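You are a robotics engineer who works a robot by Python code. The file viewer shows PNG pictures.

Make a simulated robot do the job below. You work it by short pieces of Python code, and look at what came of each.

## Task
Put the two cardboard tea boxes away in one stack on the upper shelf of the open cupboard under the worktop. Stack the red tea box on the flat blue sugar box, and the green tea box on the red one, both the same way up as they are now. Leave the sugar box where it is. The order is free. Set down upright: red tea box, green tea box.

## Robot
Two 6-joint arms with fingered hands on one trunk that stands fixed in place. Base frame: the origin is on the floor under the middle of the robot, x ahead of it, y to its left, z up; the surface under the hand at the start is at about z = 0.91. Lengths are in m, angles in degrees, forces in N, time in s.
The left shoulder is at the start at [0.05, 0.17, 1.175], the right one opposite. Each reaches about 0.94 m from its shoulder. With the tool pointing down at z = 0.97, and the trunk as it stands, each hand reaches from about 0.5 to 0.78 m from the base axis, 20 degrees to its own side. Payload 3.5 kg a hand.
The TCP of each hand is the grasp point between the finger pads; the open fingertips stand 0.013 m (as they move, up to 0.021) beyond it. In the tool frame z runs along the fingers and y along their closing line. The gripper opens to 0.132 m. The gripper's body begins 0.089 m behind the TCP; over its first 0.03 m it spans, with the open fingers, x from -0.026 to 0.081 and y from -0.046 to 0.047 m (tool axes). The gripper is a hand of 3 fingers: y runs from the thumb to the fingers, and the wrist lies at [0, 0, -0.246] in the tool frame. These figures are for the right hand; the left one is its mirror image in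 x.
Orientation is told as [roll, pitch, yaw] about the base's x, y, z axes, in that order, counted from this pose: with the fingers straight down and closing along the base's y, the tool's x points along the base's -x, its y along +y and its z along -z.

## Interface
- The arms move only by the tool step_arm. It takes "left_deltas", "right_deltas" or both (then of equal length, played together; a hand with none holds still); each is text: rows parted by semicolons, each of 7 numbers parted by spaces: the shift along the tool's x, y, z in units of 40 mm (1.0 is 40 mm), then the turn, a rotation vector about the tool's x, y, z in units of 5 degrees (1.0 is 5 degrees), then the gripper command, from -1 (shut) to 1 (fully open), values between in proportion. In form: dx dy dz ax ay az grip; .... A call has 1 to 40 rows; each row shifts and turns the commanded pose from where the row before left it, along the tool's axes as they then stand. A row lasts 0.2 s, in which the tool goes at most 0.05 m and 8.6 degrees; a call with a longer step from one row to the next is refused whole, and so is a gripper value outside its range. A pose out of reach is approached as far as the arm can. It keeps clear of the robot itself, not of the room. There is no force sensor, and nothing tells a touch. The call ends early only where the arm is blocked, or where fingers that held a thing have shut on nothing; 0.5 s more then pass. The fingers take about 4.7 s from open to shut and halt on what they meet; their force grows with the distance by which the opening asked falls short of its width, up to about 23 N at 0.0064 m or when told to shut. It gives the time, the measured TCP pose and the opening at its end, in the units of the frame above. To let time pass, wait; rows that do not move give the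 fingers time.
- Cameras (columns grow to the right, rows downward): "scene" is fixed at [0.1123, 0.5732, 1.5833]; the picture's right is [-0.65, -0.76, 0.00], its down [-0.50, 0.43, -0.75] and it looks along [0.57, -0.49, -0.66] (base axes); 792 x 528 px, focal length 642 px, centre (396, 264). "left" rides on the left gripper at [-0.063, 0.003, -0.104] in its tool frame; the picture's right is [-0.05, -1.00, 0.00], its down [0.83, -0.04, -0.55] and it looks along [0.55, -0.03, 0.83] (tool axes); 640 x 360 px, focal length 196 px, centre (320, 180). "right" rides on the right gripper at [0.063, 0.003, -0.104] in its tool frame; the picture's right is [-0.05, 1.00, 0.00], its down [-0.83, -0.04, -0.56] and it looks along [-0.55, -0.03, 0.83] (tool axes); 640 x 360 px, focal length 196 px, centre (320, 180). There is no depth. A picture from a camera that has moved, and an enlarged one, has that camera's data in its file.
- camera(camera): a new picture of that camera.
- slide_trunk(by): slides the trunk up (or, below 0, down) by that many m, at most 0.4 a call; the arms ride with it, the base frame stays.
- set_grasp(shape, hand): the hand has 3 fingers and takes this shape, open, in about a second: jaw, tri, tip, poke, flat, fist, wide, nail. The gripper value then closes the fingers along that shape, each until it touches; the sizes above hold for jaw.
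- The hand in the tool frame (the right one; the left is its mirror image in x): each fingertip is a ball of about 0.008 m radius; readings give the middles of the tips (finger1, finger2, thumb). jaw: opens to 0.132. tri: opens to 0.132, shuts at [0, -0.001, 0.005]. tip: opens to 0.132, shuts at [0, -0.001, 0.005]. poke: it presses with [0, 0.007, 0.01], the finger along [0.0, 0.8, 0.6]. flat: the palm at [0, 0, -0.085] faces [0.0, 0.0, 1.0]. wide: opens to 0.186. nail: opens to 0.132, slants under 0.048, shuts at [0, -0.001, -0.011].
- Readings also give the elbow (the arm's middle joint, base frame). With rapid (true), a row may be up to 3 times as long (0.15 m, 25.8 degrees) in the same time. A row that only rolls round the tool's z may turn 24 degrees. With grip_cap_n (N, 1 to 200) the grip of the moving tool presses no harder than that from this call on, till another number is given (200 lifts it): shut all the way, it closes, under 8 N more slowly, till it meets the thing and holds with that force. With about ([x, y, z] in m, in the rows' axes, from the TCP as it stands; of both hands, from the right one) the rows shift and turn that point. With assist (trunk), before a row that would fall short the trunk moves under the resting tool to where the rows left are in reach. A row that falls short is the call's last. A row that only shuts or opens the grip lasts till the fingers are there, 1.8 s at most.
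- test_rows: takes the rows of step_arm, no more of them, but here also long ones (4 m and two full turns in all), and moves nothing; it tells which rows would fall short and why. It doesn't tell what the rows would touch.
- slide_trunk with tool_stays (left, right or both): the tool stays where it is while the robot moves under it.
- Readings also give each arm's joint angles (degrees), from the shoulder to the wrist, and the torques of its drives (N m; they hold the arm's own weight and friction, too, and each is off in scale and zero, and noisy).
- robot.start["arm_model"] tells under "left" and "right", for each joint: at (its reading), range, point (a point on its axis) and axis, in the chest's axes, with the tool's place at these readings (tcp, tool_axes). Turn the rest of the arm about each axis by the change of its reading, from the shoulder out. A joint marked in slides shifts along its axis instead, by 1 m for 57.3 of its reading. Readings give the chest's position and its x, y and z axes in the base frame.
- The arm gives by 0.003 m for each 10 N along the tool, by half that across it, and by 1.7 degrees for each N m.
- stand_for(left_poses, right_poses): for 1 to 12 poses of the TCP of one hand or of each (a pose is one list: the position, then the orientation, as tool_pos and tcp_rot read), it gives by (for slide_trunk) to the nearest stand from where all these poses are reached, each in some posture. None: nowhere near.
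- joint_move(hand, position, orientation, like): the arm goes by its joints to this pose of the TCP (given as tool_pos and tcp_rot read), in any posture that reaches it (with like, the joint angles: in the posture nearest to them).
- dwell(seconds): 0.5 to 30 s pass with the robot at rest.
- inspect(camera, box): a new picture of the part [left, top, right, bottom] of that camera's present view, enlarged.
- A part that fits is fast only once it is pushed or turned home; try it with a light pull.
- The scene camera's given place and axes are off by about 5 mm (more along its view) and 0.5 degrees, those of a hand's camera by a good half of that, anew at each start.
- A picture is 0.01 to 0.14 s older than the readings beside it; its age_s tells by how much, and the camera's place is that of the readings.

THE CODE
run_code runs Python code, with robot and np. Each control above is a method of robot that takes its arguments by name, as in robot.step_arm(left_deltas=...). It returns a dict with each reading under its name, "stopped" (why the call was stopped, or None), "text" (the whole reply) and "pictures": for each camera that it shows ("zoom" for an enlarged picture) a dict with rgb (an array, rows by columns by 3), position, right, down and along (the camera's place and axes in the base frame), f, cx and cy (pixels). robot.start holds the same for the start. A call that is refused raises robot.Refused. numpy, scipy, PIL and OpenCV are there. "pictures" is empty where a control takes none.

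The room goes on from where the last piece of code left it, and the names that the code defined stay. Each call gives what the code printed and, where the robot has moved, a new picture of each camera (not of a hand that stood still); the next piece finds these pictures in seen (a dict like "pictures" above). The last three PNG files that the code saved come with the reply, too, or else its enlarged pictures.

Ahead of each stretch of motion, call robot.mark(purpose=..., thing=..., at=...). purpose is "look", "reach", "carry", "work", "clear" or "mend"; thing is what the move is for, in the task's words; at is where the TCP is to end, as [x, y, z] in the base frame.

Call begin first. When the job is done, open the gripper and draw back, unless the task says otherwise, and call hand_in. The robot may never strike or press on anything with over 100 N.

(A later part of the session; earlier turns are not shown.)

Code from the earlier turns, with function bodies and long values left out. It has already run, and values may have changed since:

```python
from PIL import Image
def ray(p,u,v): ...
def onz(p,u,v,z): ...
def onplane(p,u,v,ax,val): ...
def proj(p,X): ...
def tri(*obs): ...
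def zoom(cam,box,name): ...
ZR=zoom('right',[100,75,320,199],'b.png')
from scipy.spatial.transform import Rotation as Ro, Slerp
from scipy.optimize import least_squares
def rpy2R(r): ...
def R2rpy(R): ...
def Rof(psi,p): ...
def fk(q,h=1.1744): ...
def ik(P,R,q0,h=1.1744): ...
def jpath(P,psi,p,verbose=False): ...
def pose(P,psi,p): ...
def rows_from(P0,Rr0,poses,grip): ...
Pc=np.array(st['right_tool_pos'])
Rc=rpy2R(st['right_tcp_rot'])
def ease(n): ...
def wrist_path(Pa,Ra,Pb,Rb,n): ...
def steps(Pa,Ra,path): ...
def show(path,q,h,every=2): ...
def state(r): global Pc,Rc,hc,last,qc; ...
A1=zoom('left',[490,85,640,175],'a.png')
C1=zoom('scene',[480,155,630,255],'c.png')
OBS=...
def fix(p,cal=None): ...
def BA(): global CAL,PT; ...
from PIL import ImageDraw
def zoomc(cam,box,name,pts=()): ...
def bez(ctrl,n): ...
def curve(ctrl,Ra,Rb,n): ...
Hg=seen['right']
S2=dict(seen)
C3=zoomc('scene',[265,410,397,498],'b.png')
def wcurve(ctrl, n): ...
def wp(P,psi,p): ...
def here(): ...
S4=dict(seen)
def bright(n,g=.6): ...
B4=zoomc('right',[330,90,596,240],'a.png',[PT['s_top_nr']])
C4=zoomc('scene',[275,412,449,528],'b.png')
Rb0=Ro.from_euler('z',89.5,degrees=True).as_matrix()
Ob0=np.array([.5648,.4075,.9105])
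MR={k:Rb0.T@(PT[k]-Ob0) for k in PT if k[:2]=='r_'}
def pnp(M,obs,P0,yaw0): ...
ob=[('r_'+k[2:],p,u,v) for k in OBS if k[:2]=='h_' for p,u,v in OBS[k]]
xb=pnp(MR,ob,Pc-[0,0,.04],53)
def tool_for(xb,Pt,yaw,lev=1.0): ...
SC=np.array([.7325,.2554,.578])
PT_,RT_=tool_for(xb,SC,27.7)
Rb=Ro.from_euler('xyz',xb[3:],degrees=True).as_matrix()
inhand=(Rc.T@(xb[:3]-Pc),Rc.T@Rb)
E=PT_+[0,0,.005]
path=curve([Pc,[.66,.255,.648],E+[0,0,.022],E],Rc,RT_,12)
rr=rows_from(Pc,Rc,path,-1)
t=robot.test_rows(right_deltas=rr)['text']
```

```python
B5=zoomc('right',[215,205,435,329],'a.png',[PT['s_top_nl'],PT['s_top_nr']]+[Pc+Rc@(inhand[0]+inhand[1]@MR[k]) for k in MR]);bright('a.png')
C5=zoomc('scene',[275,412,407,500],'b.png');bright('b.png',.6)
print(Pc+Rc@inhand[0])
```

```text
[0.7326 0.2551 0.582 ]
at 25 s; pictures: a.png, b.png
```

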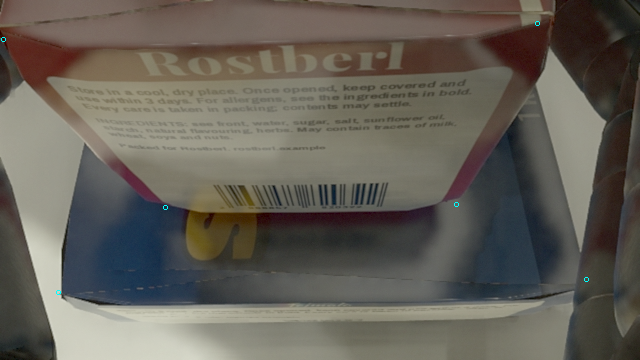

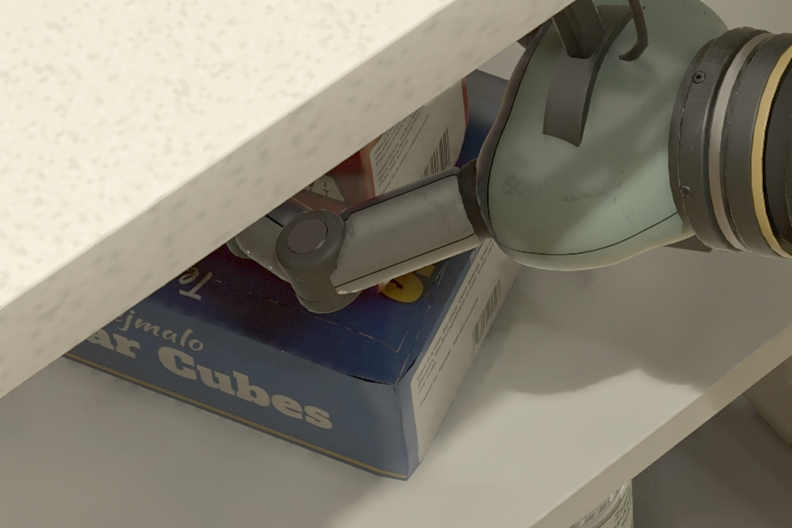

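```python
path=[(Pc-[0,0,.003],Rc),(Pc-[0,0,.005],Rc)]
state(robot.step_arm(right_deltas=rows_from(Pc,Rc,path,-1)))
B6=zoomc('right',[215,205,435,329],'a.png',[PT['s_top_nl'],PT['s_top_nr']]+[Pc+Rc@(inhand[0]+inhand[1]@MR[k]) for k in MR]);bright('a.png')
print(Pc+Rc@inhand[0])
```

```text
clock: 25.4
left_tool_pos: [-0.0153, 0.6351, 0.64]
left_tcp_rot: [0.1, -0.2, 65.1]
left_width: 0.1317
left_shape: jaw
left_fingertips: [[-0.0123, 0.0741, 0.0049], [0.0121, 0.0733, 0.0054], [-0.0003, -0.0751, 0.0046]]
left_joint angles: [98.1, 111.4, 0.0, 4.7, 0.0, -111.2, 57.1]
left_joint torques: [0.28, 10.59, -0.16, 9.07, 0.0, 0.17, -0.03]
left_elbow: [-0.0008, 0.5414, 0.8506]
right_tool_pos: [0.7151, 0.2449, 0.6181]
right_tcp_rot: [-1.3, 71.8, -153.2]
right_width: 0.06
right_shape: jaw
right_fingertips: [[0.0117, 0.0362, 0.0044], [-0.0129, 0.0358, 0.0046], [-0.0007, -0.0406, 0.004]]
right_joint angles: [-33.5, 89.2, 0.0, 7.5, -16.3, -18.2, 107.6]
right_joint torques: [0.92, 11.7, -0.85, 1.11, -0.09, 0.97, -0.04]
right_elbow: [0.4256, 0.0798, 0.6966]
right joints allow a turn about the tool's z of: [60.0, -280.0]
trunk travel left (down, up): [-0.19, 0.52]
chest position: [-0.0004, 0.0015, 0.7024]
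chest axes: [[1.0, 0.0, 0.0005], [0.0, 1.0, -0.0009], [-0.0005, 0.0009, 1.0]]
[0.7316 0.2552 0.5775]
at 25 s; pictures: scene, right, a.png
```

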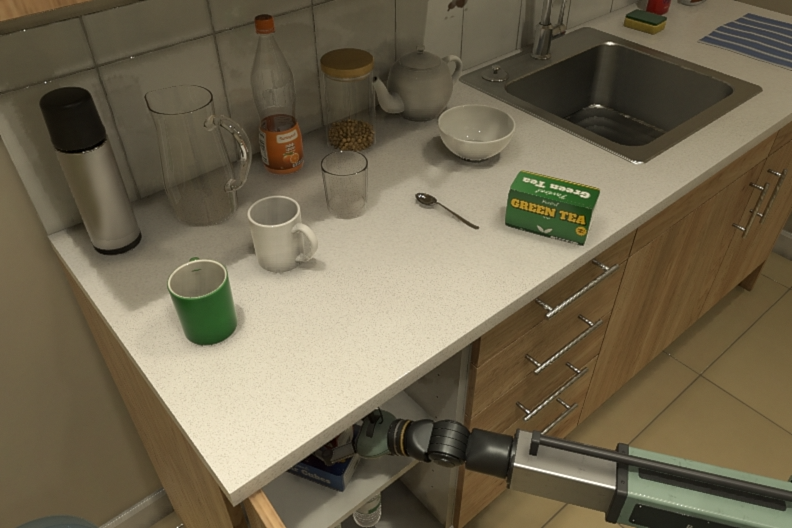

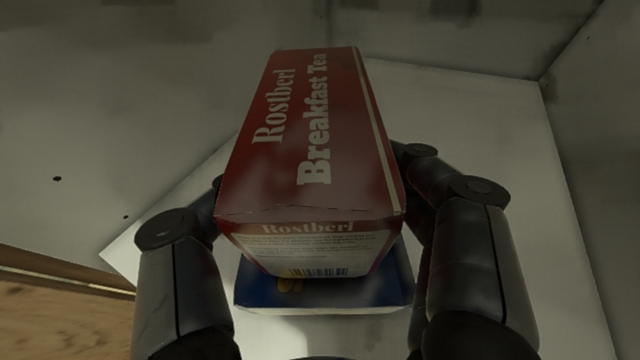

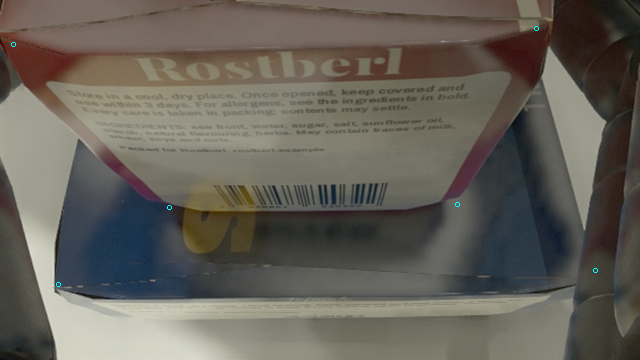

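```python
u=np.array([np.cos(np.radians(27.7)),np.sin(np.radians(27.7)),0])
E=Pc-.10*u+[0,0,.04]
path=curve([Pc,Pc-.05*u+[0,0,.008],E],Rc,Rof(29,18),6);print(steps(Pc,Rc,path));show(path,qc,hc)
rr='0 0 0 0 0 0 0.45; '+rows_from(Pc,Rc,path,.45);t=robot.test_rows(right_deltas=rr)['text'];print(t)
if 'every row' in t:
    robot.mark(purpose='clear',thing='red tea box',at=E.tolist())
    state(robot.step_arm(right_deltas=rr))
```

```text
(np.float64(0.0265), np.float64(0.26))
1 [0.692 0.233 0.624] [0.486 0.122 0.7  ] [-33.8  89.7   0.    6.  -16.4 -18.7 107.6]
3 [0.65  0.21  0.643] [0.445 0.098 0.719] [-34.3  91.9   0.    3.3 -14.9 -20.7 105.8]
5 [0.627 0.198 0.658] [0.422 0.085 0.734] [-34.5  93.9   0.    1.8 -13.8 -22.6 104.5]
every row is in reach
right fingertips at the last pose, as now bent (base frame): [[0.652, 0.171, 0.667], [0.645, 0.167, 0.644], [0.61, 0.236, 0.656]]
clock: 28.3
left_tool_pos: [-0.0153, 0.6351, 0.64]
left_tcp_rot: [0.1, -0.2, 65.1]
left_width: 0.1317
left_shape: jaw
left_fingertips: [[-0.0123, 0.0741, 0.0049], [0.0121, 0.0733, 0.0054], [-0.0003, -0.0751, 0.0046]]
left_joint angles: [98.1, 111.4, 0.0, 4.7, 0.0, -111.2, 57.1]
left_joint torques: [0.3, 10.99, -0.28, 9.37, 0.04, 0.12, -0.06]
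left_elbow: [-0.0008, 0.5414, 0.8506]
right_tool_pos: [0.628, 0.1987, 0.6565]
right_tcp_rot: [-1.0, 71.8, -151.9]
right_width: 0.0967
right_shape: jaw
right_fingertips: [[0.0116, 0.0559, 0.0053], [-0.0119, 0.0561, 0.0051], [0.0001, -0.0566, 0.0037]]
right_joint angles: [-34.1, 93.9, 0.0, 1.8, -12.3, -22.6, 103.3]
right_joint torques: [0.52, 10.54, -0.64, 2.1, 0.15, 0.91, -0.15]
right_elbow: [0.3421, 0.0279, 0.7291]
right joints allow a turn about the tool's z of: [70.0, -270.0]
trunk travel left (down, up): [-0.19, 0.52]
chest position: [-0.0004, 0.0015, 0.7024]
chest axes: [[1.0, 0.0, 0.0006], [0.0, 1.0, -0.0008], [-0.0006, 0.0008, 1.0]]
at 28 s; pictures: scene, right
```

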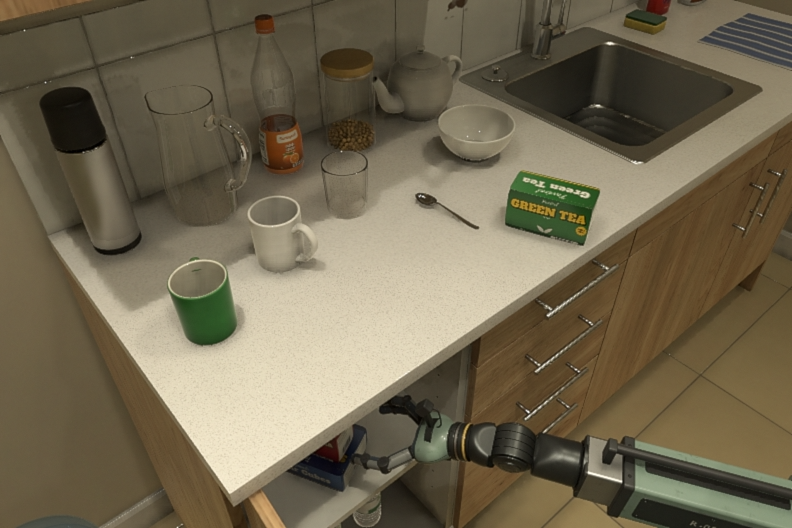

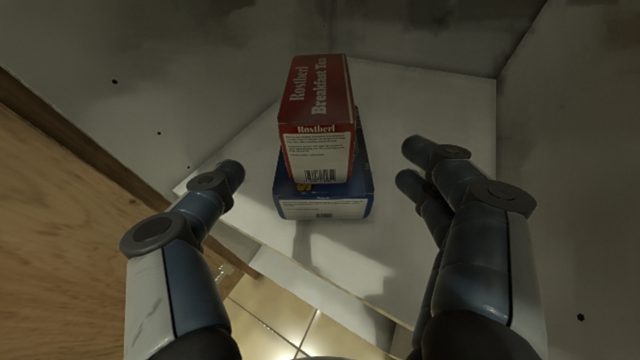

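```python
B7=zoomc('right',[165,45,485,225],'a.png');bright('a.png')
C7=zoomc('scene',[275,412,407,500],'b.png');bright('b.png',.6)
from scipy.optimize import minimize
from scipy.interpolate import BSpline
def OB(c,h,yaw=0): return (np.array(c,float),np.array(h,float),Ro.from_euler('z',yaw,degrees=True).as_matrix())
def AB(lo,hi): lo=np.array(lo,float);hi=np.array(hi,float);return OB((lo+hi)/2,(hi-lo)/2)
ENV={'top':AB([.523,-2,.883],[1.2,.476,.911]),'rail':AB([.585,0,.86],[1.2,.47,.89]),'drawers':AB([.565,-2,0],[1.2,.036,.89]),'handles':AB([.525,-2,0],[.6,-.05,.86]),
 'door':OB([.35,.465,.49],[.23,.012,.39],-5.3),'lwall':AB([.585,.435,0],[1.2,.47,.89]),'shelf':AB([.6,0,.5],[1.2,.47,.526]),'sugar':OB([.733,.2556,.552],[.083,.055,.026],27.7),'red':OB([.732,.255,.617],[.068,.032,.039],27.7)}
GB=OB([.612,-.187,.949],[.068,.032,.039],24.5)
def hand(w,box=False):
    t=w/2+.008;k=max(.06,t+.005)
    s=[[.012,t,.005,.011],[-.012,t,.005,.011],[0,-t,.004,.011],[.012,k,-.02,.012],[-.012,k,-.02,.012],[0,-k,-.02,.012],[.012,k,-.045,.014],[-.012,k,-.045,.014],[0,-k,-.045,.014],[0,.018,-.105,.032],[0,-.018,-.105,.032],[0,0,-.15,.034],[0,0,-.2,.036],[0,0,-.246,.048],[.068,0,-.108,.022],[-.035,0,-.14,.018]]
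    return np.array(s)
def clear(C,sph,env,h):
    a=np.radians(C[:,3]);b=np.radians(C[:,4]);W=C[:,:3]
    z=np.stack([np.cos(b)*np.cos(a),np.cos(b)*np.sin(a),-np.sin(b)],1);x=np.stack([np.sin(b)*np.cos(a),np.sin(b)*np.sin(a),np.cos(b)],1);y=np.cross(z,x)
    P=W+.246*z;X=P[:,None]+sph[None,:,0,None]*x[:,None]+sph[None,:,1,None]*y[:,None]+sph[None,:,2,None]*z[:,None]
    S=np.array([.05,-.17,h]);d=W-S;L=np.linalg.norm(d,axis=1);d=d/L[:,None]
    X=np.concatenate([X,(W-.06*d)[:,None],(W-.13*d)[:,None],(S+.27*d)[:,None]],1);r=np.r_[sph[:,3],.042,.065,.085]
    out={}
    for k,(c,hh,R) in env.items():
        q=np.abs((X-c)@R)-hh;out[k]=(np.linalg.norm(np.maximum(q,0),axis=2)+np.minimum(q.max(2),0)-r).min(1)
    return out,L,np.degrees(np.arcsin(d[:,2])),np.degrees(np.arccos((d*z).sum(1))),P
def plan(c0,c1,mid,sph,env,h,marg,fixp=False):
    n=len(mid)+2;kn=np.r_[[0]*3,np.linspace(0,1,n-2),[1]*3];tt=np.linspace(0,1,80);Bm=BSpline(kn,np.eye(n),3)(tt)
    sc=np.array([1,1,1,250,250.]);mid=np.array(mid,float)
    def ctrl(x):
        m=x.reshape(-1,5)*sc
        if fixp: m[:,4]=mid[:,4]
        return np.vstack([c0,m,c1])
    e,_,_,_,_=clear(np.array([c0,c1]),sph,env,h)
    def f(x):
        C=Bm@ctrl(x);o,L,el,bend,P=clear(C,sph,env,h);Y=np.c_[C[:,:3],P]
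        r=[np.diff(Y,axis=0).ravel()*8,np.diff(Y,2,axis=0).ravel()*60]
        for k in o:
            m=np.minimum(marg,np.minimum(e[k][0]+tt*.4,e[k][1]+(1-tt)*.4));r.append(np.maximum(m-o[k],0)*80)
        r+=[np.maximum(.43-L,0)*120,np.maximum(el-45.5,0)*.6,np.maximum(bend-108,0)*.3]
        return np.concatenate(r)
    s=least_squares(f,(mid/sc).ravel());sp=BSpline(kn,ctrl(s.x),3);C=sp(np.linspace(0,1,400))
    o,L,el,bend,P=clear(C,sph,env,h);print({k:round(float(v.min()),3) for k,v in o.items()},L.min(),el.max(),bend.min(),bend.max())
    return C,P
def timed(C,P,n,ramp=.2):
    ds=np.sqrt((np.diff(P,axis=0)**2).sum(1)*.6+(np.diff(C[:,:3],axis=0)**2).sum(1)*.4+((np.diff(C[:,3:],axis=0)*.004)**2).sum(1));s=np.r_[0,np.cumsum(ds)];s/=s[-1]
    t=(np.arange(n)+.5)/n;v=np.sin(np.pi/2*np.clip(np.minimum(t,1-t)/ramp,0,1));w=np.cumsum(v)/v.sum();out=[]
    for x in w:
        c=np.array([np.interp(x,s,C[:,i]) for i in range(5)]);R=Rof(c[3],c[4]);out.append((c[:3]+.246*R[:,2],R))
    return out
ug=np.array([np.cos(np.radians(24.5)),np.sin(np.radians(24.5)),0]);GG=np.array([.612,-.187,.950])-.021*ug
pre=wp(GG-.05*ug+[0,0,.07],26,-1);print(GG,pre,wp(GG,24.5,15))
C,P=plan(here(),pre,[[.39,.07,.76,45,18],[.35,.04,.88,65,15],[.33,-.03,.98,65,8],[.35,-.12,1.01,55,0],[.35,-.22,1.02,40,-2]],hand(.097),dict(ENV,green=GB),hc,.03)
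path=timed(C,P,28);print(steps(Pc,Rc,path));show(path,qc,hc)
rr=rows_from(Pc,Rc,path,.55);print(robot.test_rows(right_deltas=rr)['text'])
```

```text
[ 0.5929 -0.1957  0.95  ] [ 0.3263 -0.3243  1.0157 26.     -1.    ] [ 0.3767 -0.2942  1.0137 24.5    15.    ]
{'top': 0.03, 'rail': 0.061, 'drawers': 0.04, 'handles': 0.044, 'door': 0.173, 'lwall': 0.174, 'shelf': 0.107, 'sugar': 0.063, 'red': 0.038, 'green': 0.021} 0.4299796263130337 44.71232453153674 22.676599081183504 98.92329990636107
(np.float64(0.0372), np.float64(6.9))
1 [0.619 0.196 0.662] [0.424 0.072 0.746] [-33.   95.5   0.    1.6  -0.9 -25.6  91. ]
3 [0.593 0.19  0.677] [0.426 0.039 0.778] [-29.2  99.9   0.    1.   20.2 -36.3  68.1]
5 [0.554 0.177 0.701] [ 0.43  -0.001  0.816] [-24.  105.2   0.    0.6  35.1 -52.7  51.1]
7 [0.512 0.156 0.73 ] [ 0.432 -0.042  0.852] [-18.5 110.3   0.    0.5  45.1 -69.2  40.1]
9 [0.469 0.126 0.767] [ 0.43  -0.086  0.886] [-12.5 115.2   0.    0.6  54.3 -84.   33. ]
11 [0.432 0.089 0.816] [ 0.421 -0.135  0.918] [ -5.4 120.    0.    0.5  64.9 -95.3  30.6]
13 [0.415 0.052 0.877] [ 0.405 -0.184  0.945] [  2.2 124.3   0.    0.5  76.5 -98.8  33.3]
15 [0.426 0.018 0.935] [ 0.388 -0.223  0.964] [  8.9 127.4   0.    0.5  84.6 -94.   37.2]
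17 [ 0.45  -0.02   0.985] [ 0.372 -0.253  0.978] [ 14.4 129.7   0.    0.6  88.6 -85.8  39.6]
19 [ 0.478 -0.065  1.025] [ 0.357 -0.276  0.989] [ 19.  131.4   0.    0.7  89.3 -76.3  40.6]
21 [ 0.506 -0.118  1.055] [ 0.344 -0.295  0.998] [ 22.9 132.8   0.    0.8  86.7 -66.7  41.2]
23 [ 0.531 -0.175  1.061] [ 0.333 -0.311  1.007] [ 26.4 134.    0.    1.   78.4 -60.4  43.8]
25 [ 0.545 -0.209  1.035] [ 0.327 -0.321  1.014] [ 28.6 134.6   0.    1.3  68.  -62.8  48.5]
27 [ 0.547 -0.216  1.02 ] [ 0.326 -0.324  1.016] [ 29.1 134.7   0.    1.4  64.6 -65.3  50.1]
every row is in reach
right fingertips at the last pose, as now bent (base frame): [[0.576, -0.264, 1.033], [0.576, -0.265, 1.009], [0.525, -0.164, 1.021]]
at 28 s; pictures: scene, a.png, b.png
```

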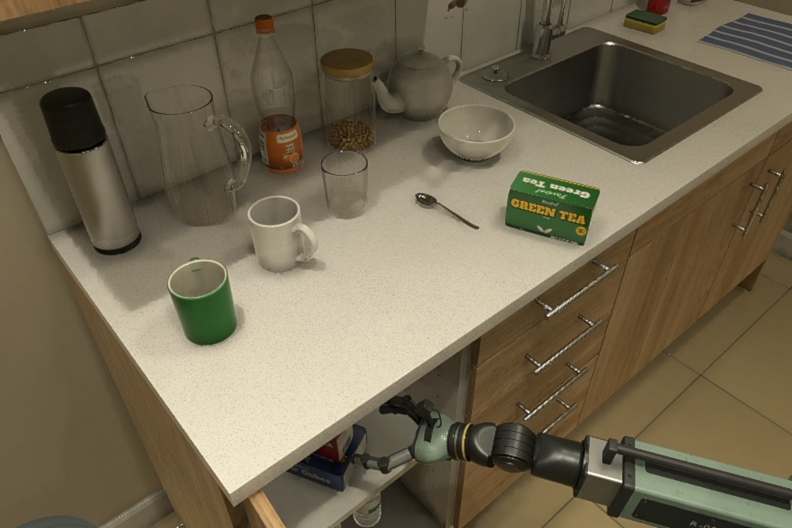

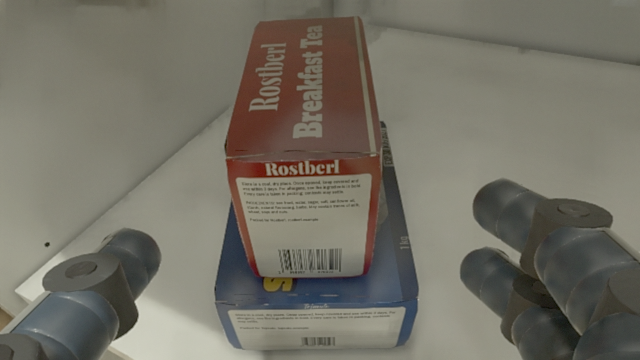

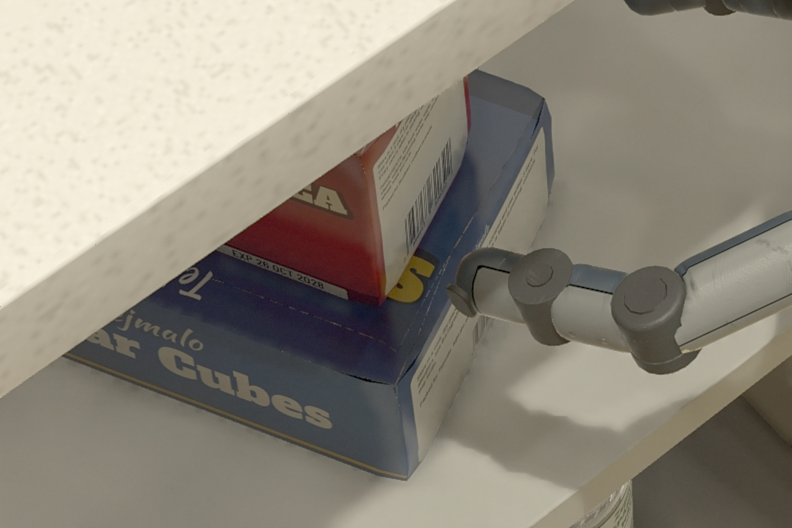

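```python
xr=pnp(MR,[('r_top_fl',B7,259,23),('r_stripe_far',B7,356,17),('r_stripe_near',B7,373,153),('r_top_fr',B7,226,156),('r_bot_fr',B7,253,277),('r_bot_br',B7,368,275),('r_bot_fr',C7,384,304)],SC,28)
robot.mark(purpose='reach',thing='green tea box',at=GG.tolist())
state(robot.step_arm(right_deltas=rr))
B8=zoomc('right',[170,110,490,290],'a.png',[PT[k] for k in PT if k[:2]=='g_'])
```

```text
pnp [ 0.7301  0.2565  0.5798  0.3078  0.4598 27.1839] 2.79
clock: 34.2
left_tool_pos: [-0.0153, 0.6348, 0.6403]
left_tcp_rot: [0.1, -0.2, 65.1]
left_width: 0.1317
left_shape: jaw
left_fingertips: [[-0.0123, 0.0741, 0.0049], [0.0121, 0.0733, 0.0054], [-0.0003, -0.0751, 0.0046]]
left_joint angles: [98.1, 111.4, 0.0, 4.7, 0.0, -111.2, 57.1]
left_joint torques: [0.12, 11.13, -0.21, 9.21, 0.03, 0.18, -0.05]
left_elbow: [-0.0008, 0.5414, 0.8506]
right_tool_pos: [0.5449, -0.2173, 1.0211]
right_tcp_rot: [170.9, 88.6, 16.9]
right_width: 0.1007
right_shape: jaw
right_fingertips: [[0.0117, 0.0593, 0.0056], [-0.0112, 0.059, 0.0065], [-0.0004, -0.0601, 0.0041]]
right_joint angles: [29.3, 134.6, 0.0, 1.4, 65.1, -65.1, 49.5]
right_joint torques: [-0.43, 7.08, -0.74, 12.23, 0.88, 0.76, -0.07]
right_elbow: [0.2626, -0.288, 0.9464]
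right joints allow a turn about the tool's z of: [120.0, -220.0]
trunk travel left (down, up): [-0.19, 0.52]
chest position: [-0.0004, 0.0012, 0.7024]
chest axes: [[1.0, 0.0, 0.0006], [0.0, 1.0, -0.0004], [-0.0006, 0.0004, 1.0]]
at 34 s; pictures: scene, right, a.png
```

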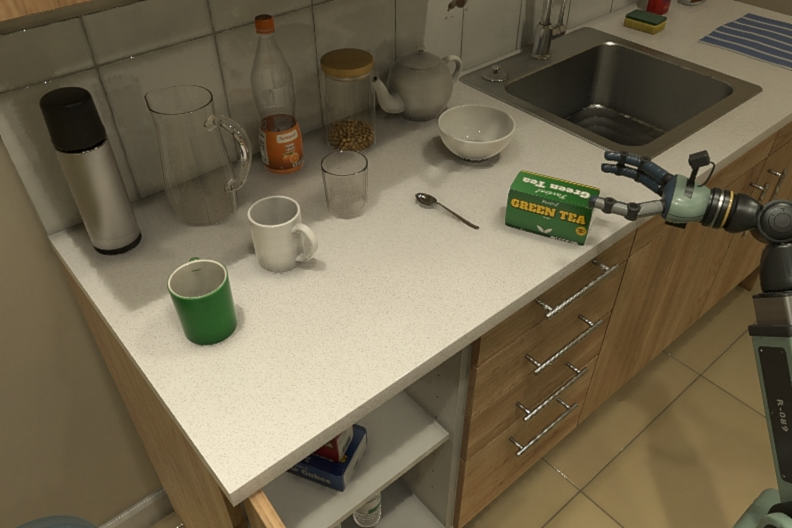

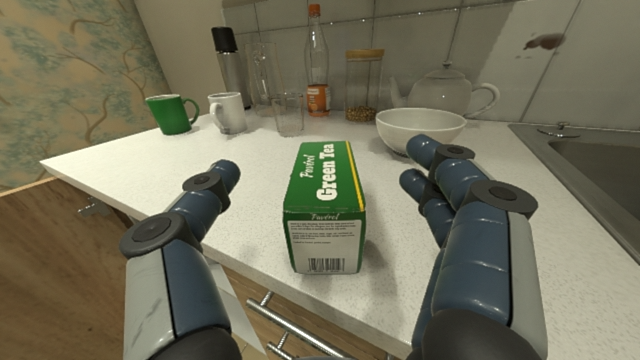

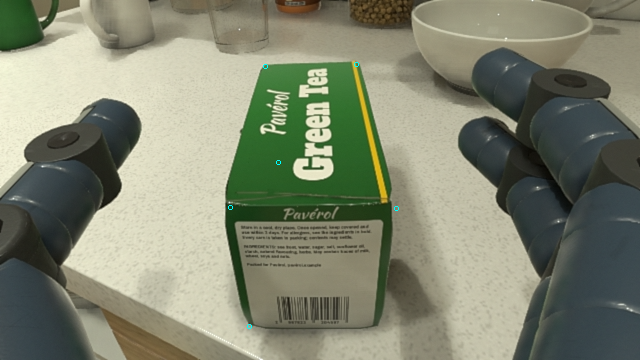

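```python
Q=np.array([onz(fix(B8),u,v,.9875) for u,v in[(227,203),(392,203),(357,62),(261,65)]]);print(Q,Q.mean(0),onz(fix(B8),249,326,.911),onz(fix(B8),379,325,.911))
dg=(Q[2]+Q[3]-Q[0]-Q[1]);yg=np.degrees(np.arctan2(dg[1],dg[0]));print(yg)
cg=(Q.mean(0)+[.612,-.187,.9875])/2;yg=(yg+24.5)/2
assert np.linalg.norm(cg[:2]-[.612,-.187])<.004 and abs(yg-24.5)<1
Rg0=Ro.from_euler('z',yg,degrees=True).as_matrix();Og0=np.r_[Q.mean(0)[:2],.9105]
MG={k:Rg0.T@(X-Og0) for k,X in zip(['nl','nr','fr','fl','bl','br'],list(Q)+[onz(fix(B8),249,326,.911),onz(fix(B8),379,325,.911)])};print(MG)
GG=np.r_[cg[:2],.951]-.020*Rg0[:,0]
path=wcurve([here(),wp(GG,yg,15)],7);print(steps(Pc,Rc,path));show(path,qc,hc)
rr=rows_from(Pc,Rc,path,.55);t=robot.test_rows(right_deltas=rr)['text'];print(t)
if 'every row' in t:
    robot.mark(purpose='reach',thing='green tea box',at=GG.tolist())
    state(robot.step_arm(right_deltas=rr+'; 0 0 0 0 0 0 -1; 0 0 0 0 0 0 -1',grip_cap_n=13))
```

```text
[[ 0.5392 -0.1873  0.9875]
 [ 0.5628 -0.2422  0.9875]
 [ 0.6877 -0.1855  0.9875]
 [ 0.6618 -0.128   0.9875]] [ 0.6129 -0.1858  0.9875] [ 0.539  -0.1865  0.911 ] [ 0.5648 -0.2417  0.911 ]
25.112668172960504
{'nl': array([-0.0675,  0.0295,  0.077 ]), 'nr': array([-0.0692, -0.0302,  0.077 ]), 'fr': array([ 0.0681, -0.0312,  0.077 ]), 'fl': array([0.0686, 0.0319, 0.077 ]), 'bl': array([-0.0674,  0.0303,  0.0005]), 'br': array([-0.0671, -0.0306,  0.0005])}
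(np.float64(0.0189), np.float64(3.5))
1 [ 0.556 -0.212  1.007] [ 0.335 -0.319  1.015] [ 27.6 134.2   0.    1.6  61.3 -66.1  51. ]
3 [ 0.577 -0.203  0.978] [ 0.357 -0.307  1.015] [ 23.9 133.    0.    2.2  53.7 -68.2  53.3]
5 [ 0.592 -0.196  0.955] [ 0.376 -0.296  1.015] [ 21.1 131.8   0.    2.7  47.9 -70.2  55.2]
6 [ 0.594 -0.195  0.951] [ 0.379 -0.294  1.015] [ 20.7 131.7   0.    2.8  46.9 -70.5  55.6]
every row is in reach
right fingertips at the last pose, as now bent (base frame): [[0.628, -0.244, 0.961], [0.623, -0.246, 0.938], [0.574, -0.138, 0.95]]
clock: 38.8
left_tool_pos: [-0.0153, 0.6348, 0.6403]
left_tcp_rot: [0.1, -0.2, 65.1]
left_width: 0.1317
left_shape: jaw
left_fingertips: [[-0.0123, 0.0741, 0.0049], [0.0121, 0.0733, 0.0054], [-0.0003, -0.0751, 0.0046]]
left_joint angles: [98.1, 111.4, 0.0, 4.7, 0.0, -111.2, 57.1]
left_joint torques: [0.29, 10.87, -0.28, 9.1, 0.05, 0.1, -0.05]
left_elbow: [-0.0008, 0.5414, 0.8506]
right_tool_pos: [0.5946, -0.1928, 0.9516]
right_tcp_rot: [-0.1, 74.6, -155.1]
right_width: 0.0599
right_shape: jaw
right_fingertips: [[0.0131, 0.0351, 0.0046], [-0.0117, 0.0351, 0.0049], [-0.0002, -0.0414, 0.0039]]
right_joint angles: [20.7, 131.6, 0.0, 2.9, 47.1, -70.9, 55.5]
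right_joint torques: [0.19, 7.61, -0.72, 11.86, 0.95, 0.82, -0.07]
right_elbow: [0.3105, -0.2667, 0.9483]
right joints allow a turn about the tool's z of: [110.0, -220.0]
trunk travel left (down, up): [-0.19, 0.52]
chest position: [-0.0004, 0.0012, 0.7024]
chest axes: [[1.0, 0.0, 0.0005], [0.0, 1.0, -0.0004], [-0.0005, 0.0004, 1.0]]
at 39 s; pictures: scene, right
```

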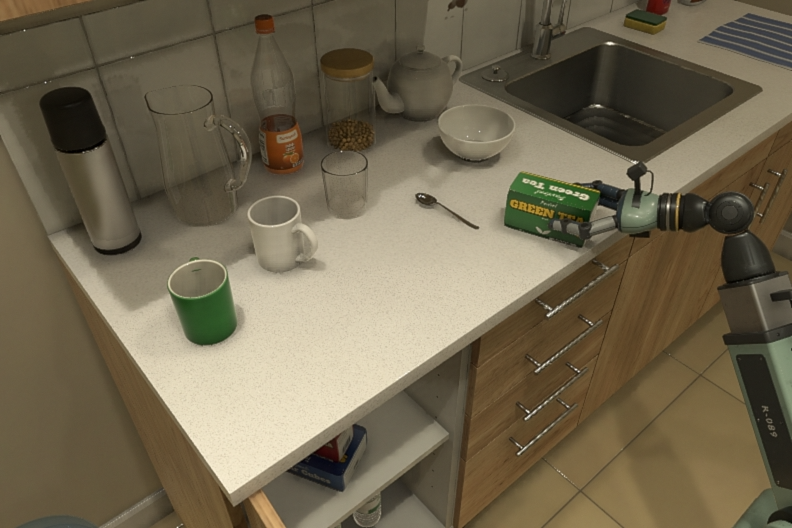

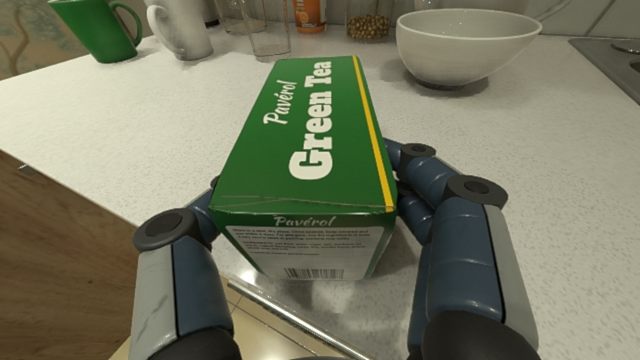

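```python
Hg2=seen['right'];Hg2['cam']='right'
xg=pnp(MG,[('nl',Hg2,213,209),('nr',Hg2,394,212),('fr',Hg2,357,55),('fl',Hg2,277,59),('bl',Hg2,264,278),('br',Hg2,370,278)],Og0,25)
Rb=Ro.from_euler('xyz',xg[3:],degrees=True).as_matrix()
bp=np.array([[x,y,z] for x in np.linspace(-.069,.069,7) for y in(-.032,0,.032) for z in(0,.026,.052,.078)])
bt=(xg[:3]+bp@Rb.T-Pc)@Rc;sph=np.vstack([hand(.06),np.c_[bt,np.zeros(len(bt))]])
c0=here();p0=c0[4];c1=np.array([.425,.085,.722+.246*np.sin(np.radians(p0)),55,p0])
cl=c0+[0,0,.012,0,0]
C,P=plan(cl,c1,[[.375,-.28,1.04,35,p0],[.37,-.22,1.04,65,p0],[.38,-.12,1.0,85,p0],[.40,-.04,.88,85,p0],[.42,.03,.79,75,p0]],sph,ENV,hc,.03,fixp=True)
C=np.vstack([np.linspace(c0,cl,10)[:-1],C]);P=clear(C,sph,ENV,hc)[4]
path=timed(C,P,30);print(steps(Pc,Rc,path));show(path,qc,hc,1)
rr=rows_from(Pc,Rc,path,-1);print(robot.test_rows(right_deltas=rr)['text'])
print(S2.keys())
if 'left' in S2:
    p=S2['left'];p['cam']='left';print(p['position']);im=Image.fromarray(p['rgb']).crop((480,130,640,290)).resize((800,800),Image.BICUBIC);d=ImageDraw.Draw(im)
    for z in(.80,.82,.84,.86,.88):
        u,v=(proj(fix(p),[.587,.035,z])-[480,130])*5;d.ellipse([u-3,v-3,u+3,v+3],outline=(0,255,255))
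    im.save('a.png')
```

```text
pnp [ 0.6116 -0.1827  0.911  -1.8427 -0.0418 22.1209] 19.21
{'top': 0.011, 'rail': 0.062, 'drawers': 0.032, 'handles': 0.058, 'door': 0.06, 'lwall': 0.063, 'shelf': 0.155, 'sugar': 0.111, 'red': 0.069} 0.42998281213233036 45.506409110131116 33.167924557805875 98.10328328278234
(np.float64(0.0304), np.float64(5.65))
0 [ 0.595 -0.193  0.956] [ 0.38  -0.293  1.021] [ 20.4 132.2   0.    3.1  46.5 -71.1  56.1]
1 [ 0.594 -0.19   0.965] [ 0.38  -0.293  1.03 ] [ 20.4 133.    0.    3.4  46.8 -72.1  56.4]
2 [ 0.588 -0.177  0.972] [ 0.38  -0.292  1.037] [ 20.2 133.6   0.    3.7  49.3 -74.1  55.3]
3 [ 0.579 -0.16   0.98 ] [ 0.381 -0.29   1.045] [ 19.9 134.3   0.    4.   52.4 -76.8  53.9]
4 [ 0.569 -0.14   0.988] [ 0.383 -0.287  1.053] [ 19.4 134.9   0.    4.4  55.9 -79.8  52.5]
5 [ 0.556 -0.119  0.994] [ 0.385 -0.283  1.059] [ 18.6 135.3   0.    4.7  59.6 -82.9  51. ]
6 [ 0.541 -0.098  0.998] [ 0.388 -0.278  1.063] [ 17.7 135.5   0.    4.9  63.1 -85.9  49.6]
7 [ 0.526 -0.077  0.999] [ 0.391 -0.272  1.064] [ 16.5 135.5   0.    5.   66.3 -88.8  48.2]
8 [ 0.51  -0.057  0.998] [ 0.394 -0.264  1.064] [ 15.1 135.4   0.    5.   69.3 -91.4  47. ]
9 [ 0.494 -0.037  0.995] [ 0.398 -0.254  1.06 ] [ 13.5 135.    0.    4.9  71.9 -93.8  45.8]
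10 [ 0.477 -0.017  0.989] [ 0.401 -0.242  1.054] [ 11.5 134.5   0.    4.7  74.  -95.8  44.6]
11 [0.461 0.003 0.98 ] [ 0.404 -0.227  1.045] [  9.1 133.7   0.    4.3  75.5 -97.2  43.4]
12 [0.446 0.024 0.967] [ 0.406 -0.21   1.033] [  6.3 132.6   0.    3.8  76.3 -98.   42.1]
13 [0.434 0.045 0.953] [ 0.408 -0.191  1.018] [  3.3 131.3   0.    3.3  76.5 -98.   40.7]
14 [0.424 0.066 0.935] [ 0.41  -0.17   1.001] [ -0.  129.6   0.    2.7  75.9 -97.2  39.2]
15 [0.417 0.088 0.916] [ 0.412 -0.149  0.981] [ -3.4 127.6   0.    2.1  74.9 -95.7  37.4]
16 [0.414 0.11  0.895] [ 0.414 -0.127  0.961] [ -6.8 125.2   0.    1.6  73.5 -93.4  35.6]
17 [0.414 0.132 0.874] [ 0.416 -0.106  0.94 ] [-10.1 122.5   0.    1.1  71.8 -90.3  33.8]
18 [0.419 0.153 0.853] [ 0.417 -0.084  0.919] [-13.2 119.8   0.    0.8  69.9 -86.3  32.3]
19 [0.428 0.174 0.833] [ 0.419 -0.063  0.899] [-16.2 117.    0.    0.6  67.7 -81.4  31.2]
20 [0.441 0.193 0.815] [ 0.42  -0.043  0.881] [-19.  114.4   0.    0.5  65.4 -75.8  30.8]
21 [0.456 0.21  0.799] [ 0.421 -0.024  0.865] [-21.5 112.1   0.    0.6  62.9 -69.7  31.2]
22 [0.473 0.226 0.785] [ 0.422 -0.006  0.85 ] [-23.9 109.9   0.    0.7  60.1 -63.4  32.2]
23 [0.492 0.239 0.771] [0.422 0.012 0.837] [-26.2 107.9   0.    0.9  57.1 -56.9  34. ]
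24 [0.51  0.251 0.759] [0.423 0.03  0.824] [-28.3 105.9   0.    1.1  53.6 -50.5  36.6]
25 [0.527 0.26  0.747] [0.423 0.047 0.812] [-30.3 104.2   0.    1.4  49.7 -44.6  39.9]
26 [0.541 0.268 0.737] [0.424 0.062 0.802] [-32.  102.7   0.    1.8  45.7 -39.7  43.5]
27 [0.552 0.274 0.729] [0.424 0.074 0.794] [-33.2 101.5   0.    2.1  42.1 -36.   47. ]
28 [0.559 0.278 0.724] [0.425 0.082 0.789] [-34.  100.8   0.    2.3  39.6 -33.8  49.5]
29 [0.561 0.279 0.722] [0.425 0.085 0.787] [-34.3 100.5   0.    2.3  38.6 -33.1  50.4]
every row is in reach
right fingertips at the last pose, as now bent (base frame): [[0.595, 0.265, 0.732], [0.592, 0.26, 0.709], [0.53, 0.306, 0.721]]
dict_keys(['scene', 'right', 'left'])
[0.0059 0.6928 1.0754]
at 39 s; pictures: scene, a.png
```

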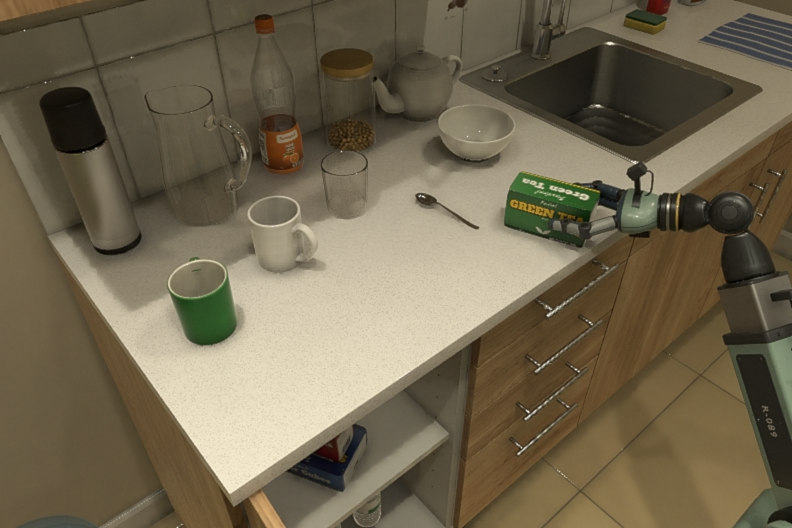

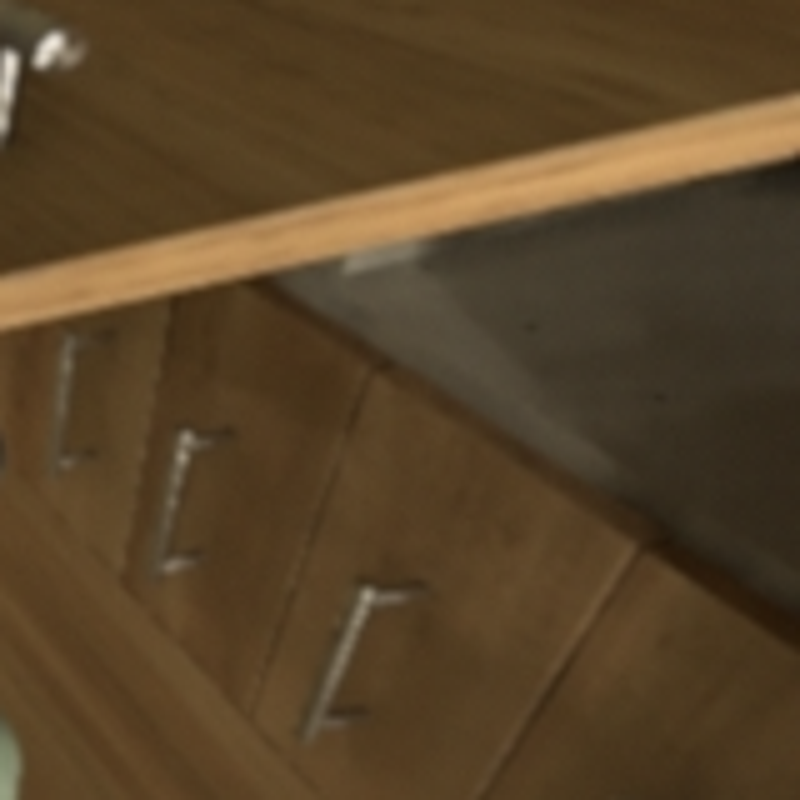

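```python
robot.mark(purpose='carry',thing='green tea box',at=[.714,.246,.697])
state(robot.step_arm(right_deltas=rr))
B9=zoomc('right',[150,40,598,292],'a.png');bright('a.png',.7)
C9=zoomc('scene',[265,396,463,528],'b.png');bright('b.png',.7)
```

```text
clock: 45.3
left_tool_pos: [-0.0153, 0.6351, 0.64]
left_tcp_rot: [0.1, -0.2, 65.1]
left_width: 0.1317
left_shape: jaw
left_fingertips: [[-0.0123, 0.0741, 0.0049], [0.0121, 0.0733, 0.0054], [-0.0003, -0.0751, 0.0046]]
left_joint angles: [98.1, 111.4, 0.0, 4.7, 0.0, -111.2, 57.1]
left_joint torques: [0.26, 10.83, -0.16, 9.31, 0.05, 0.16, -0.08]
left_elbow: [-0.0008, 0.5414, 0.8506]
right_tool_pos: [0.5634, 0.2793, 0.7225]
right_tcp_rot: [0.3, 74.8, -124.5]
right_width: 0.0599
right_shape: jaw
right_fingertips: [[0.0131, 0.0351, 0.0046], [-0.0117, 0.0351, 0.0049], [-0.0002, -0.0414, 0.0039]]
right_joint angles: [-33.9, 100.5, 0.0, 2.4, 39.6, -33.4, 49.5]
right_joint torques: [-0.22, 11.09, -0.83, 3.87, 0.64, 1.18, -0.05]
right_elbow: [0.3456, 0.0286, 0.7701]
right joints allow a turn about the tool's z of: [120.0, -220.0]
trunk travel left (down, up): [-0.19, 0.52]
chest position: [-0.0003, 0.0015, 0.7024]
chest axes: [[1.0, 0.0, 0.0005], [0.0, 1.0, -0.0009], [-0.0005, 0.0009, 1.0]]
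at 45 s; pictures: scene, right, a.png, b.png
```

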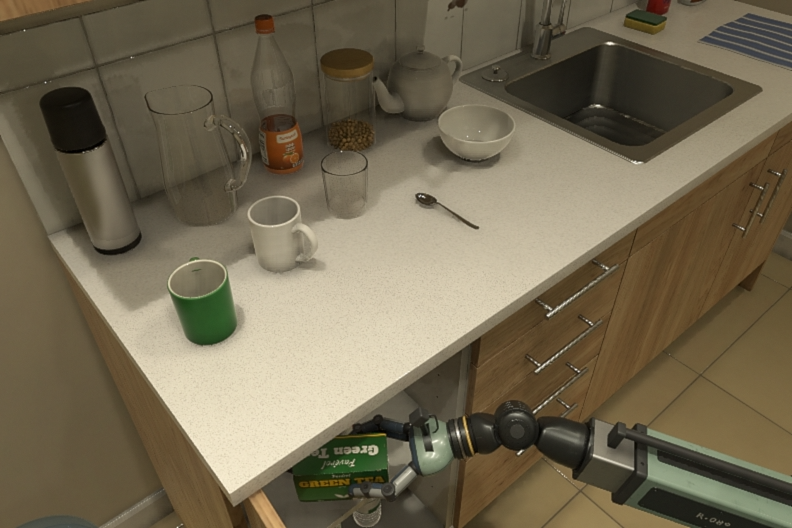

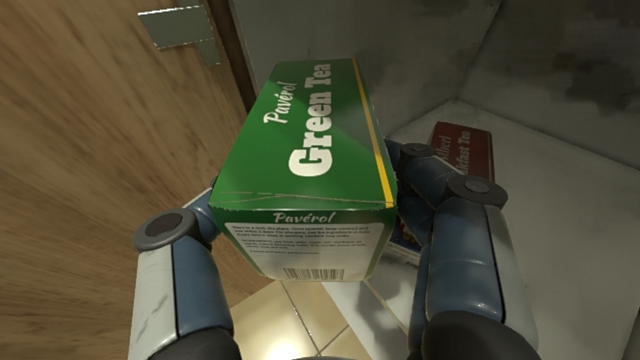

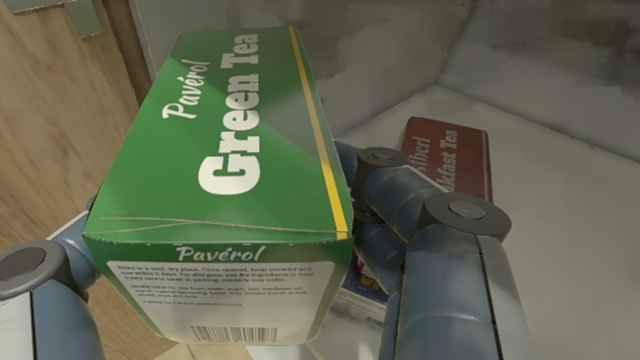

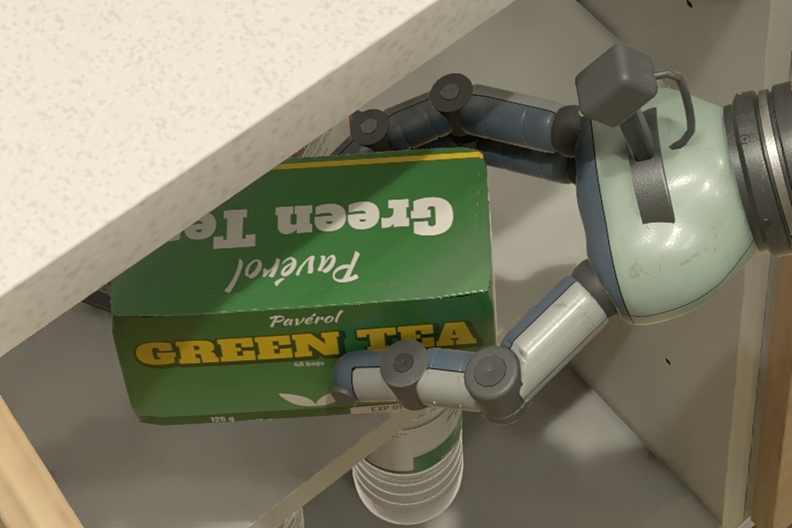

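```python
def T(*o): 
    X,e=tri(*[(fix(p),u,v) for p,u,v in o]);print(X,e);return X
W={'nl':T((C1,594,284),(ZR,206,80),(B8,228,203)),'sn':T((C1,634,183),(ZR,115,142),(B8,384,201)),'sf':T((C1,216,83),(ZR,329,349),(B8,354,62)),'fl':T((C1,160,177),(ZR,412,311),(B8,262,65)),'bfl':T((C1,133,370),(ZR,450,247)),'bl':T((C1,547,480),(ZR,297,47),(B8,249,326)),'br':onz(fix(B8),379,325,.9115)}
yg=np.degrees(np.arctan2(*((W['sf']-W['sn'])+(W['fl']-W['nl']))[1::-1]));Rg0=Ro.from_euler('z',yg,degrees=True).as_matrix()
Og0=(W['nl']+W['fl']+W['sn']+W['sf'])/4-.002*Rg0[:,1];Og0[2]=.9105
MG={k:Rg0.T@(X-Og0) for k,X in W.items()};print(yg,Og0,MG)
xg=pnp(MG,[('nl',B9,85,236),('nl',C9,493,291),('sn',B9,342,236),('sn',C9,484,155),('sf',B9,291,27),('fl',B9,182,32),('fl',C9,112,315),('bfl',C9,140,421),('bl',B9,161,339),('br',B9,314,341)],Pc-[0,0,.04],54)
print('direct');T((B9,85,236),(C9,493,291));T((B9,342,236),(C9,484,155));T((B9,182,32),(C9,112,315))
print('stripe dir',[np.degrees(np.arctan2(*(onz(fix(p),*a_,.759)-onz(fix(p),*b_,.759))[1::-1])) for p,a_,b_ in[(C9,(275,167),(484,155)),(B9,(291,27),(342,236))]])
xr2=pnp(MR,[('r_top_fl',B7,259,23),('r_stripe_far',B7,356,17),('r_stripe_near',B7,373,153),('r_top_fr',B7,226,156),('r_bot_fr',B7,253,277),('r_bot_br',B7,368,275),('r_bot_fr',C7,384,304),('r_top_fl',B9,410,117),('r_stripe_far',B9,484,131)],SC,28)
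```

```text
[ 0.5388 -0.1878  0.9873] [0.0006, 0.0001, 0.0006]
[ 0.5623 -0.2397  0.9881] [0.0005, 0.0007, 0.0003]
[ 0.6832 -0.1849  0.9887] [0.0006, 0.0006, 0.0004]
[ 0.6589 -0.131   0.989 ] [0.0004, 0.0005, 0.0002]
[ 0.6623 -0.134   0.91  ] [0.0001, 0.0001]
[ 0.5384 -0.187   0.9121] [0.0003, 0.0002, 0.0001]
24.84729123705895 [ 0.6116 -0.1877  0.9105] {'nl': array([-0.0662,  0.0305,  0.0768]), 'sn': array([-0.0666, -0.0265,  0.0776]), 'sf': array([ 0.0661, -0.0276,  0.0782]), 'fl': array([0.0667, 0.0316, 0.0785]), 'bfl': array([ 0.0686,  0.0274, -0.0005]), 'bl': array([-0.0662,  0.0313,  0.0016]), 'br': array([-0.0655, -0.0293,  0.001 ])}
pnp [ 0.5702  0.2958  0.6813 -0.1681  1.3188 52.984 ] 10.97
direct
[0.5066 0.2615 0.7603] [0.0009, 0.0009]
[0.551  0.2279 0.7617] [0.0001, 0.0001]
[0.5869 0.3701 0.7582] [0.0009, 0.0009]
stripe dir [np.float64(53.20225881977676), np.float64(53.09343394046446)]
pnp [ 0.7301  0.2562  0.5798  0.0863  0.4737 27.1234] 4.79
at 45 s; pictures: none, as the robot has not moved
```

```python
RC_=np.array([.7303,.2560,.6567])
PT_,RT_=tool_for(xg,RC_,27.3);print(PT_,R2rpy(RT_))
Rb=Ro.from_euler('xyz',xg[3:],degrees=True).as_matrix();inhand=(Rc.T@(xg[:3]-Pc),Rc.T@Rb)
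E=PT_+[0,0,.005]
path=curve([Pc,[.655,.258,.727],E+[0,0,.022],E],Rc,RT_,12);print(steps(Pc,Rc,path));show(path,qc,hc,3)
print('top of hand',max((P+R@[.085,0,-.125])[2] for P,R in path))
rr=rows_from(Pc,Rc,path,-1);t=robot.test_rows(right_deltas=rr)['text'];print(t)
if 'every row' in t:
    robot.mark(purpose='carry',thing='green tea box',at=PT_.tolist())
    state(robot.step_arm(right_deltas=rr))
    Rr=Ro.from_euler('xyz',xr2[3:],degrees=True).as_matrix()
    B10=zoomc('right',[205,205,425,329],'a.png',[xr2[:3]+Rr@MR[k] for k in('r_top_fr','r_stripe_near')]+[Pc+Rc@(inhand[0]+inhand[1]@MG[k]) for k in('bl','br')]);bright('a.png')
    C10=zoomc('scene',[275,400,425,500],'b.png');bright('b.png',.6)
    print(Pc+Rc@inhand[0],Ro.from_matrix(Rc@inhand[1]).as_euler('xyz',degrees=True))
```

```text
[0.7162 0.2435 0.6975] [  -0.159    76.1245 -150.6303]
(np.float64(0.0249), np.float64(3.19))
2 [0.604 0.27  0.724] [0.455 0.085 0.788] [-32.3 100.    0.    3.8  37.1 -31.3  51.9]
5 [0.674 0.253 0.722] [0.498 0.093 0.784] [-30.5  98.9   0.    6.1  26.7 -26.2  62.5]
8 [0.712 0.245 0.711] [0.513 0.113 0.771] [-31.5  97.2   0.    7.2   5.4 -21.3  84.4]
11 [0.716 0.244 0.702] [0.508 0.126 0.761] [-32.9  96.1   0.    7.4  -9.5 -20.3  99.8]
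top of hand 0.83856729488223
every row is in reach
right fingertips at the last pose, as now bent (base frame): [[0.739, 0.215, 0.712], [0.734, 0.212, 0.689], [0.698, 0.281, 0.701]]
clock: 48.1
left_tool_pos: [-0.0152, 0.6351, 0.64]
left_tcp_rot: [0.1, -0.2, 65.1]
left_width: 0.1317
left_shape: jaw
left_fingertips: [[-0.0123, 0.0741, 0.0049], [0.0121, 0.0733, 0.0054], [-0.0003, -0.0751, 0.0046]]
left_joint angles: [98.1, 111.4, 0.0, 4.7, 0.0, -111.2, 57.1]
left_joint torques: [0.14, 10.79, -0.09, 9.33, 0.0, 0.15, -0.04]
left_elbow: [-0.0008, 0.5414, 0.8506]
right_tool_pos: [0.7148, 0.2428, 0.701]
right_tcp_rot: [0.5, 76.2, -150.2]
right_width: 0.0599
right_shape: jaw
right_fingertips: [[0.0131, 0.0351, 0.0046], [-0.0117, 0.0351, 0.0049], [-0.0002, -0.0414, 0.0039]]
right_joint angles: [-32.9, 96.0, 0.0, 7.2, -10.0, -20.2, 100.2]
right_joint torques: [0.66, 13.19, -0.79, 2.68, -0.03, 1.69, -0.08]
right_elbow: [0.4246, 0.0706, 0.7508]
right joints allow a turn about the tool's z of: [70.0, -270.0]
trunk travel left (down, up): [-0.19, 0.52]
chest position: [-0.0002, 0.0015, 0.7024]
chest axes: [[1.0, 0.0, 0.0003], [0.0, 1.0, -0.0009], [-0.0003, 0.0009, 1.0]]
[0.729  0.2552 0.6603] [-0.1543 -0.082  27.0905]
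at 48 s; pictures: scene, right, a.png, b.png
```

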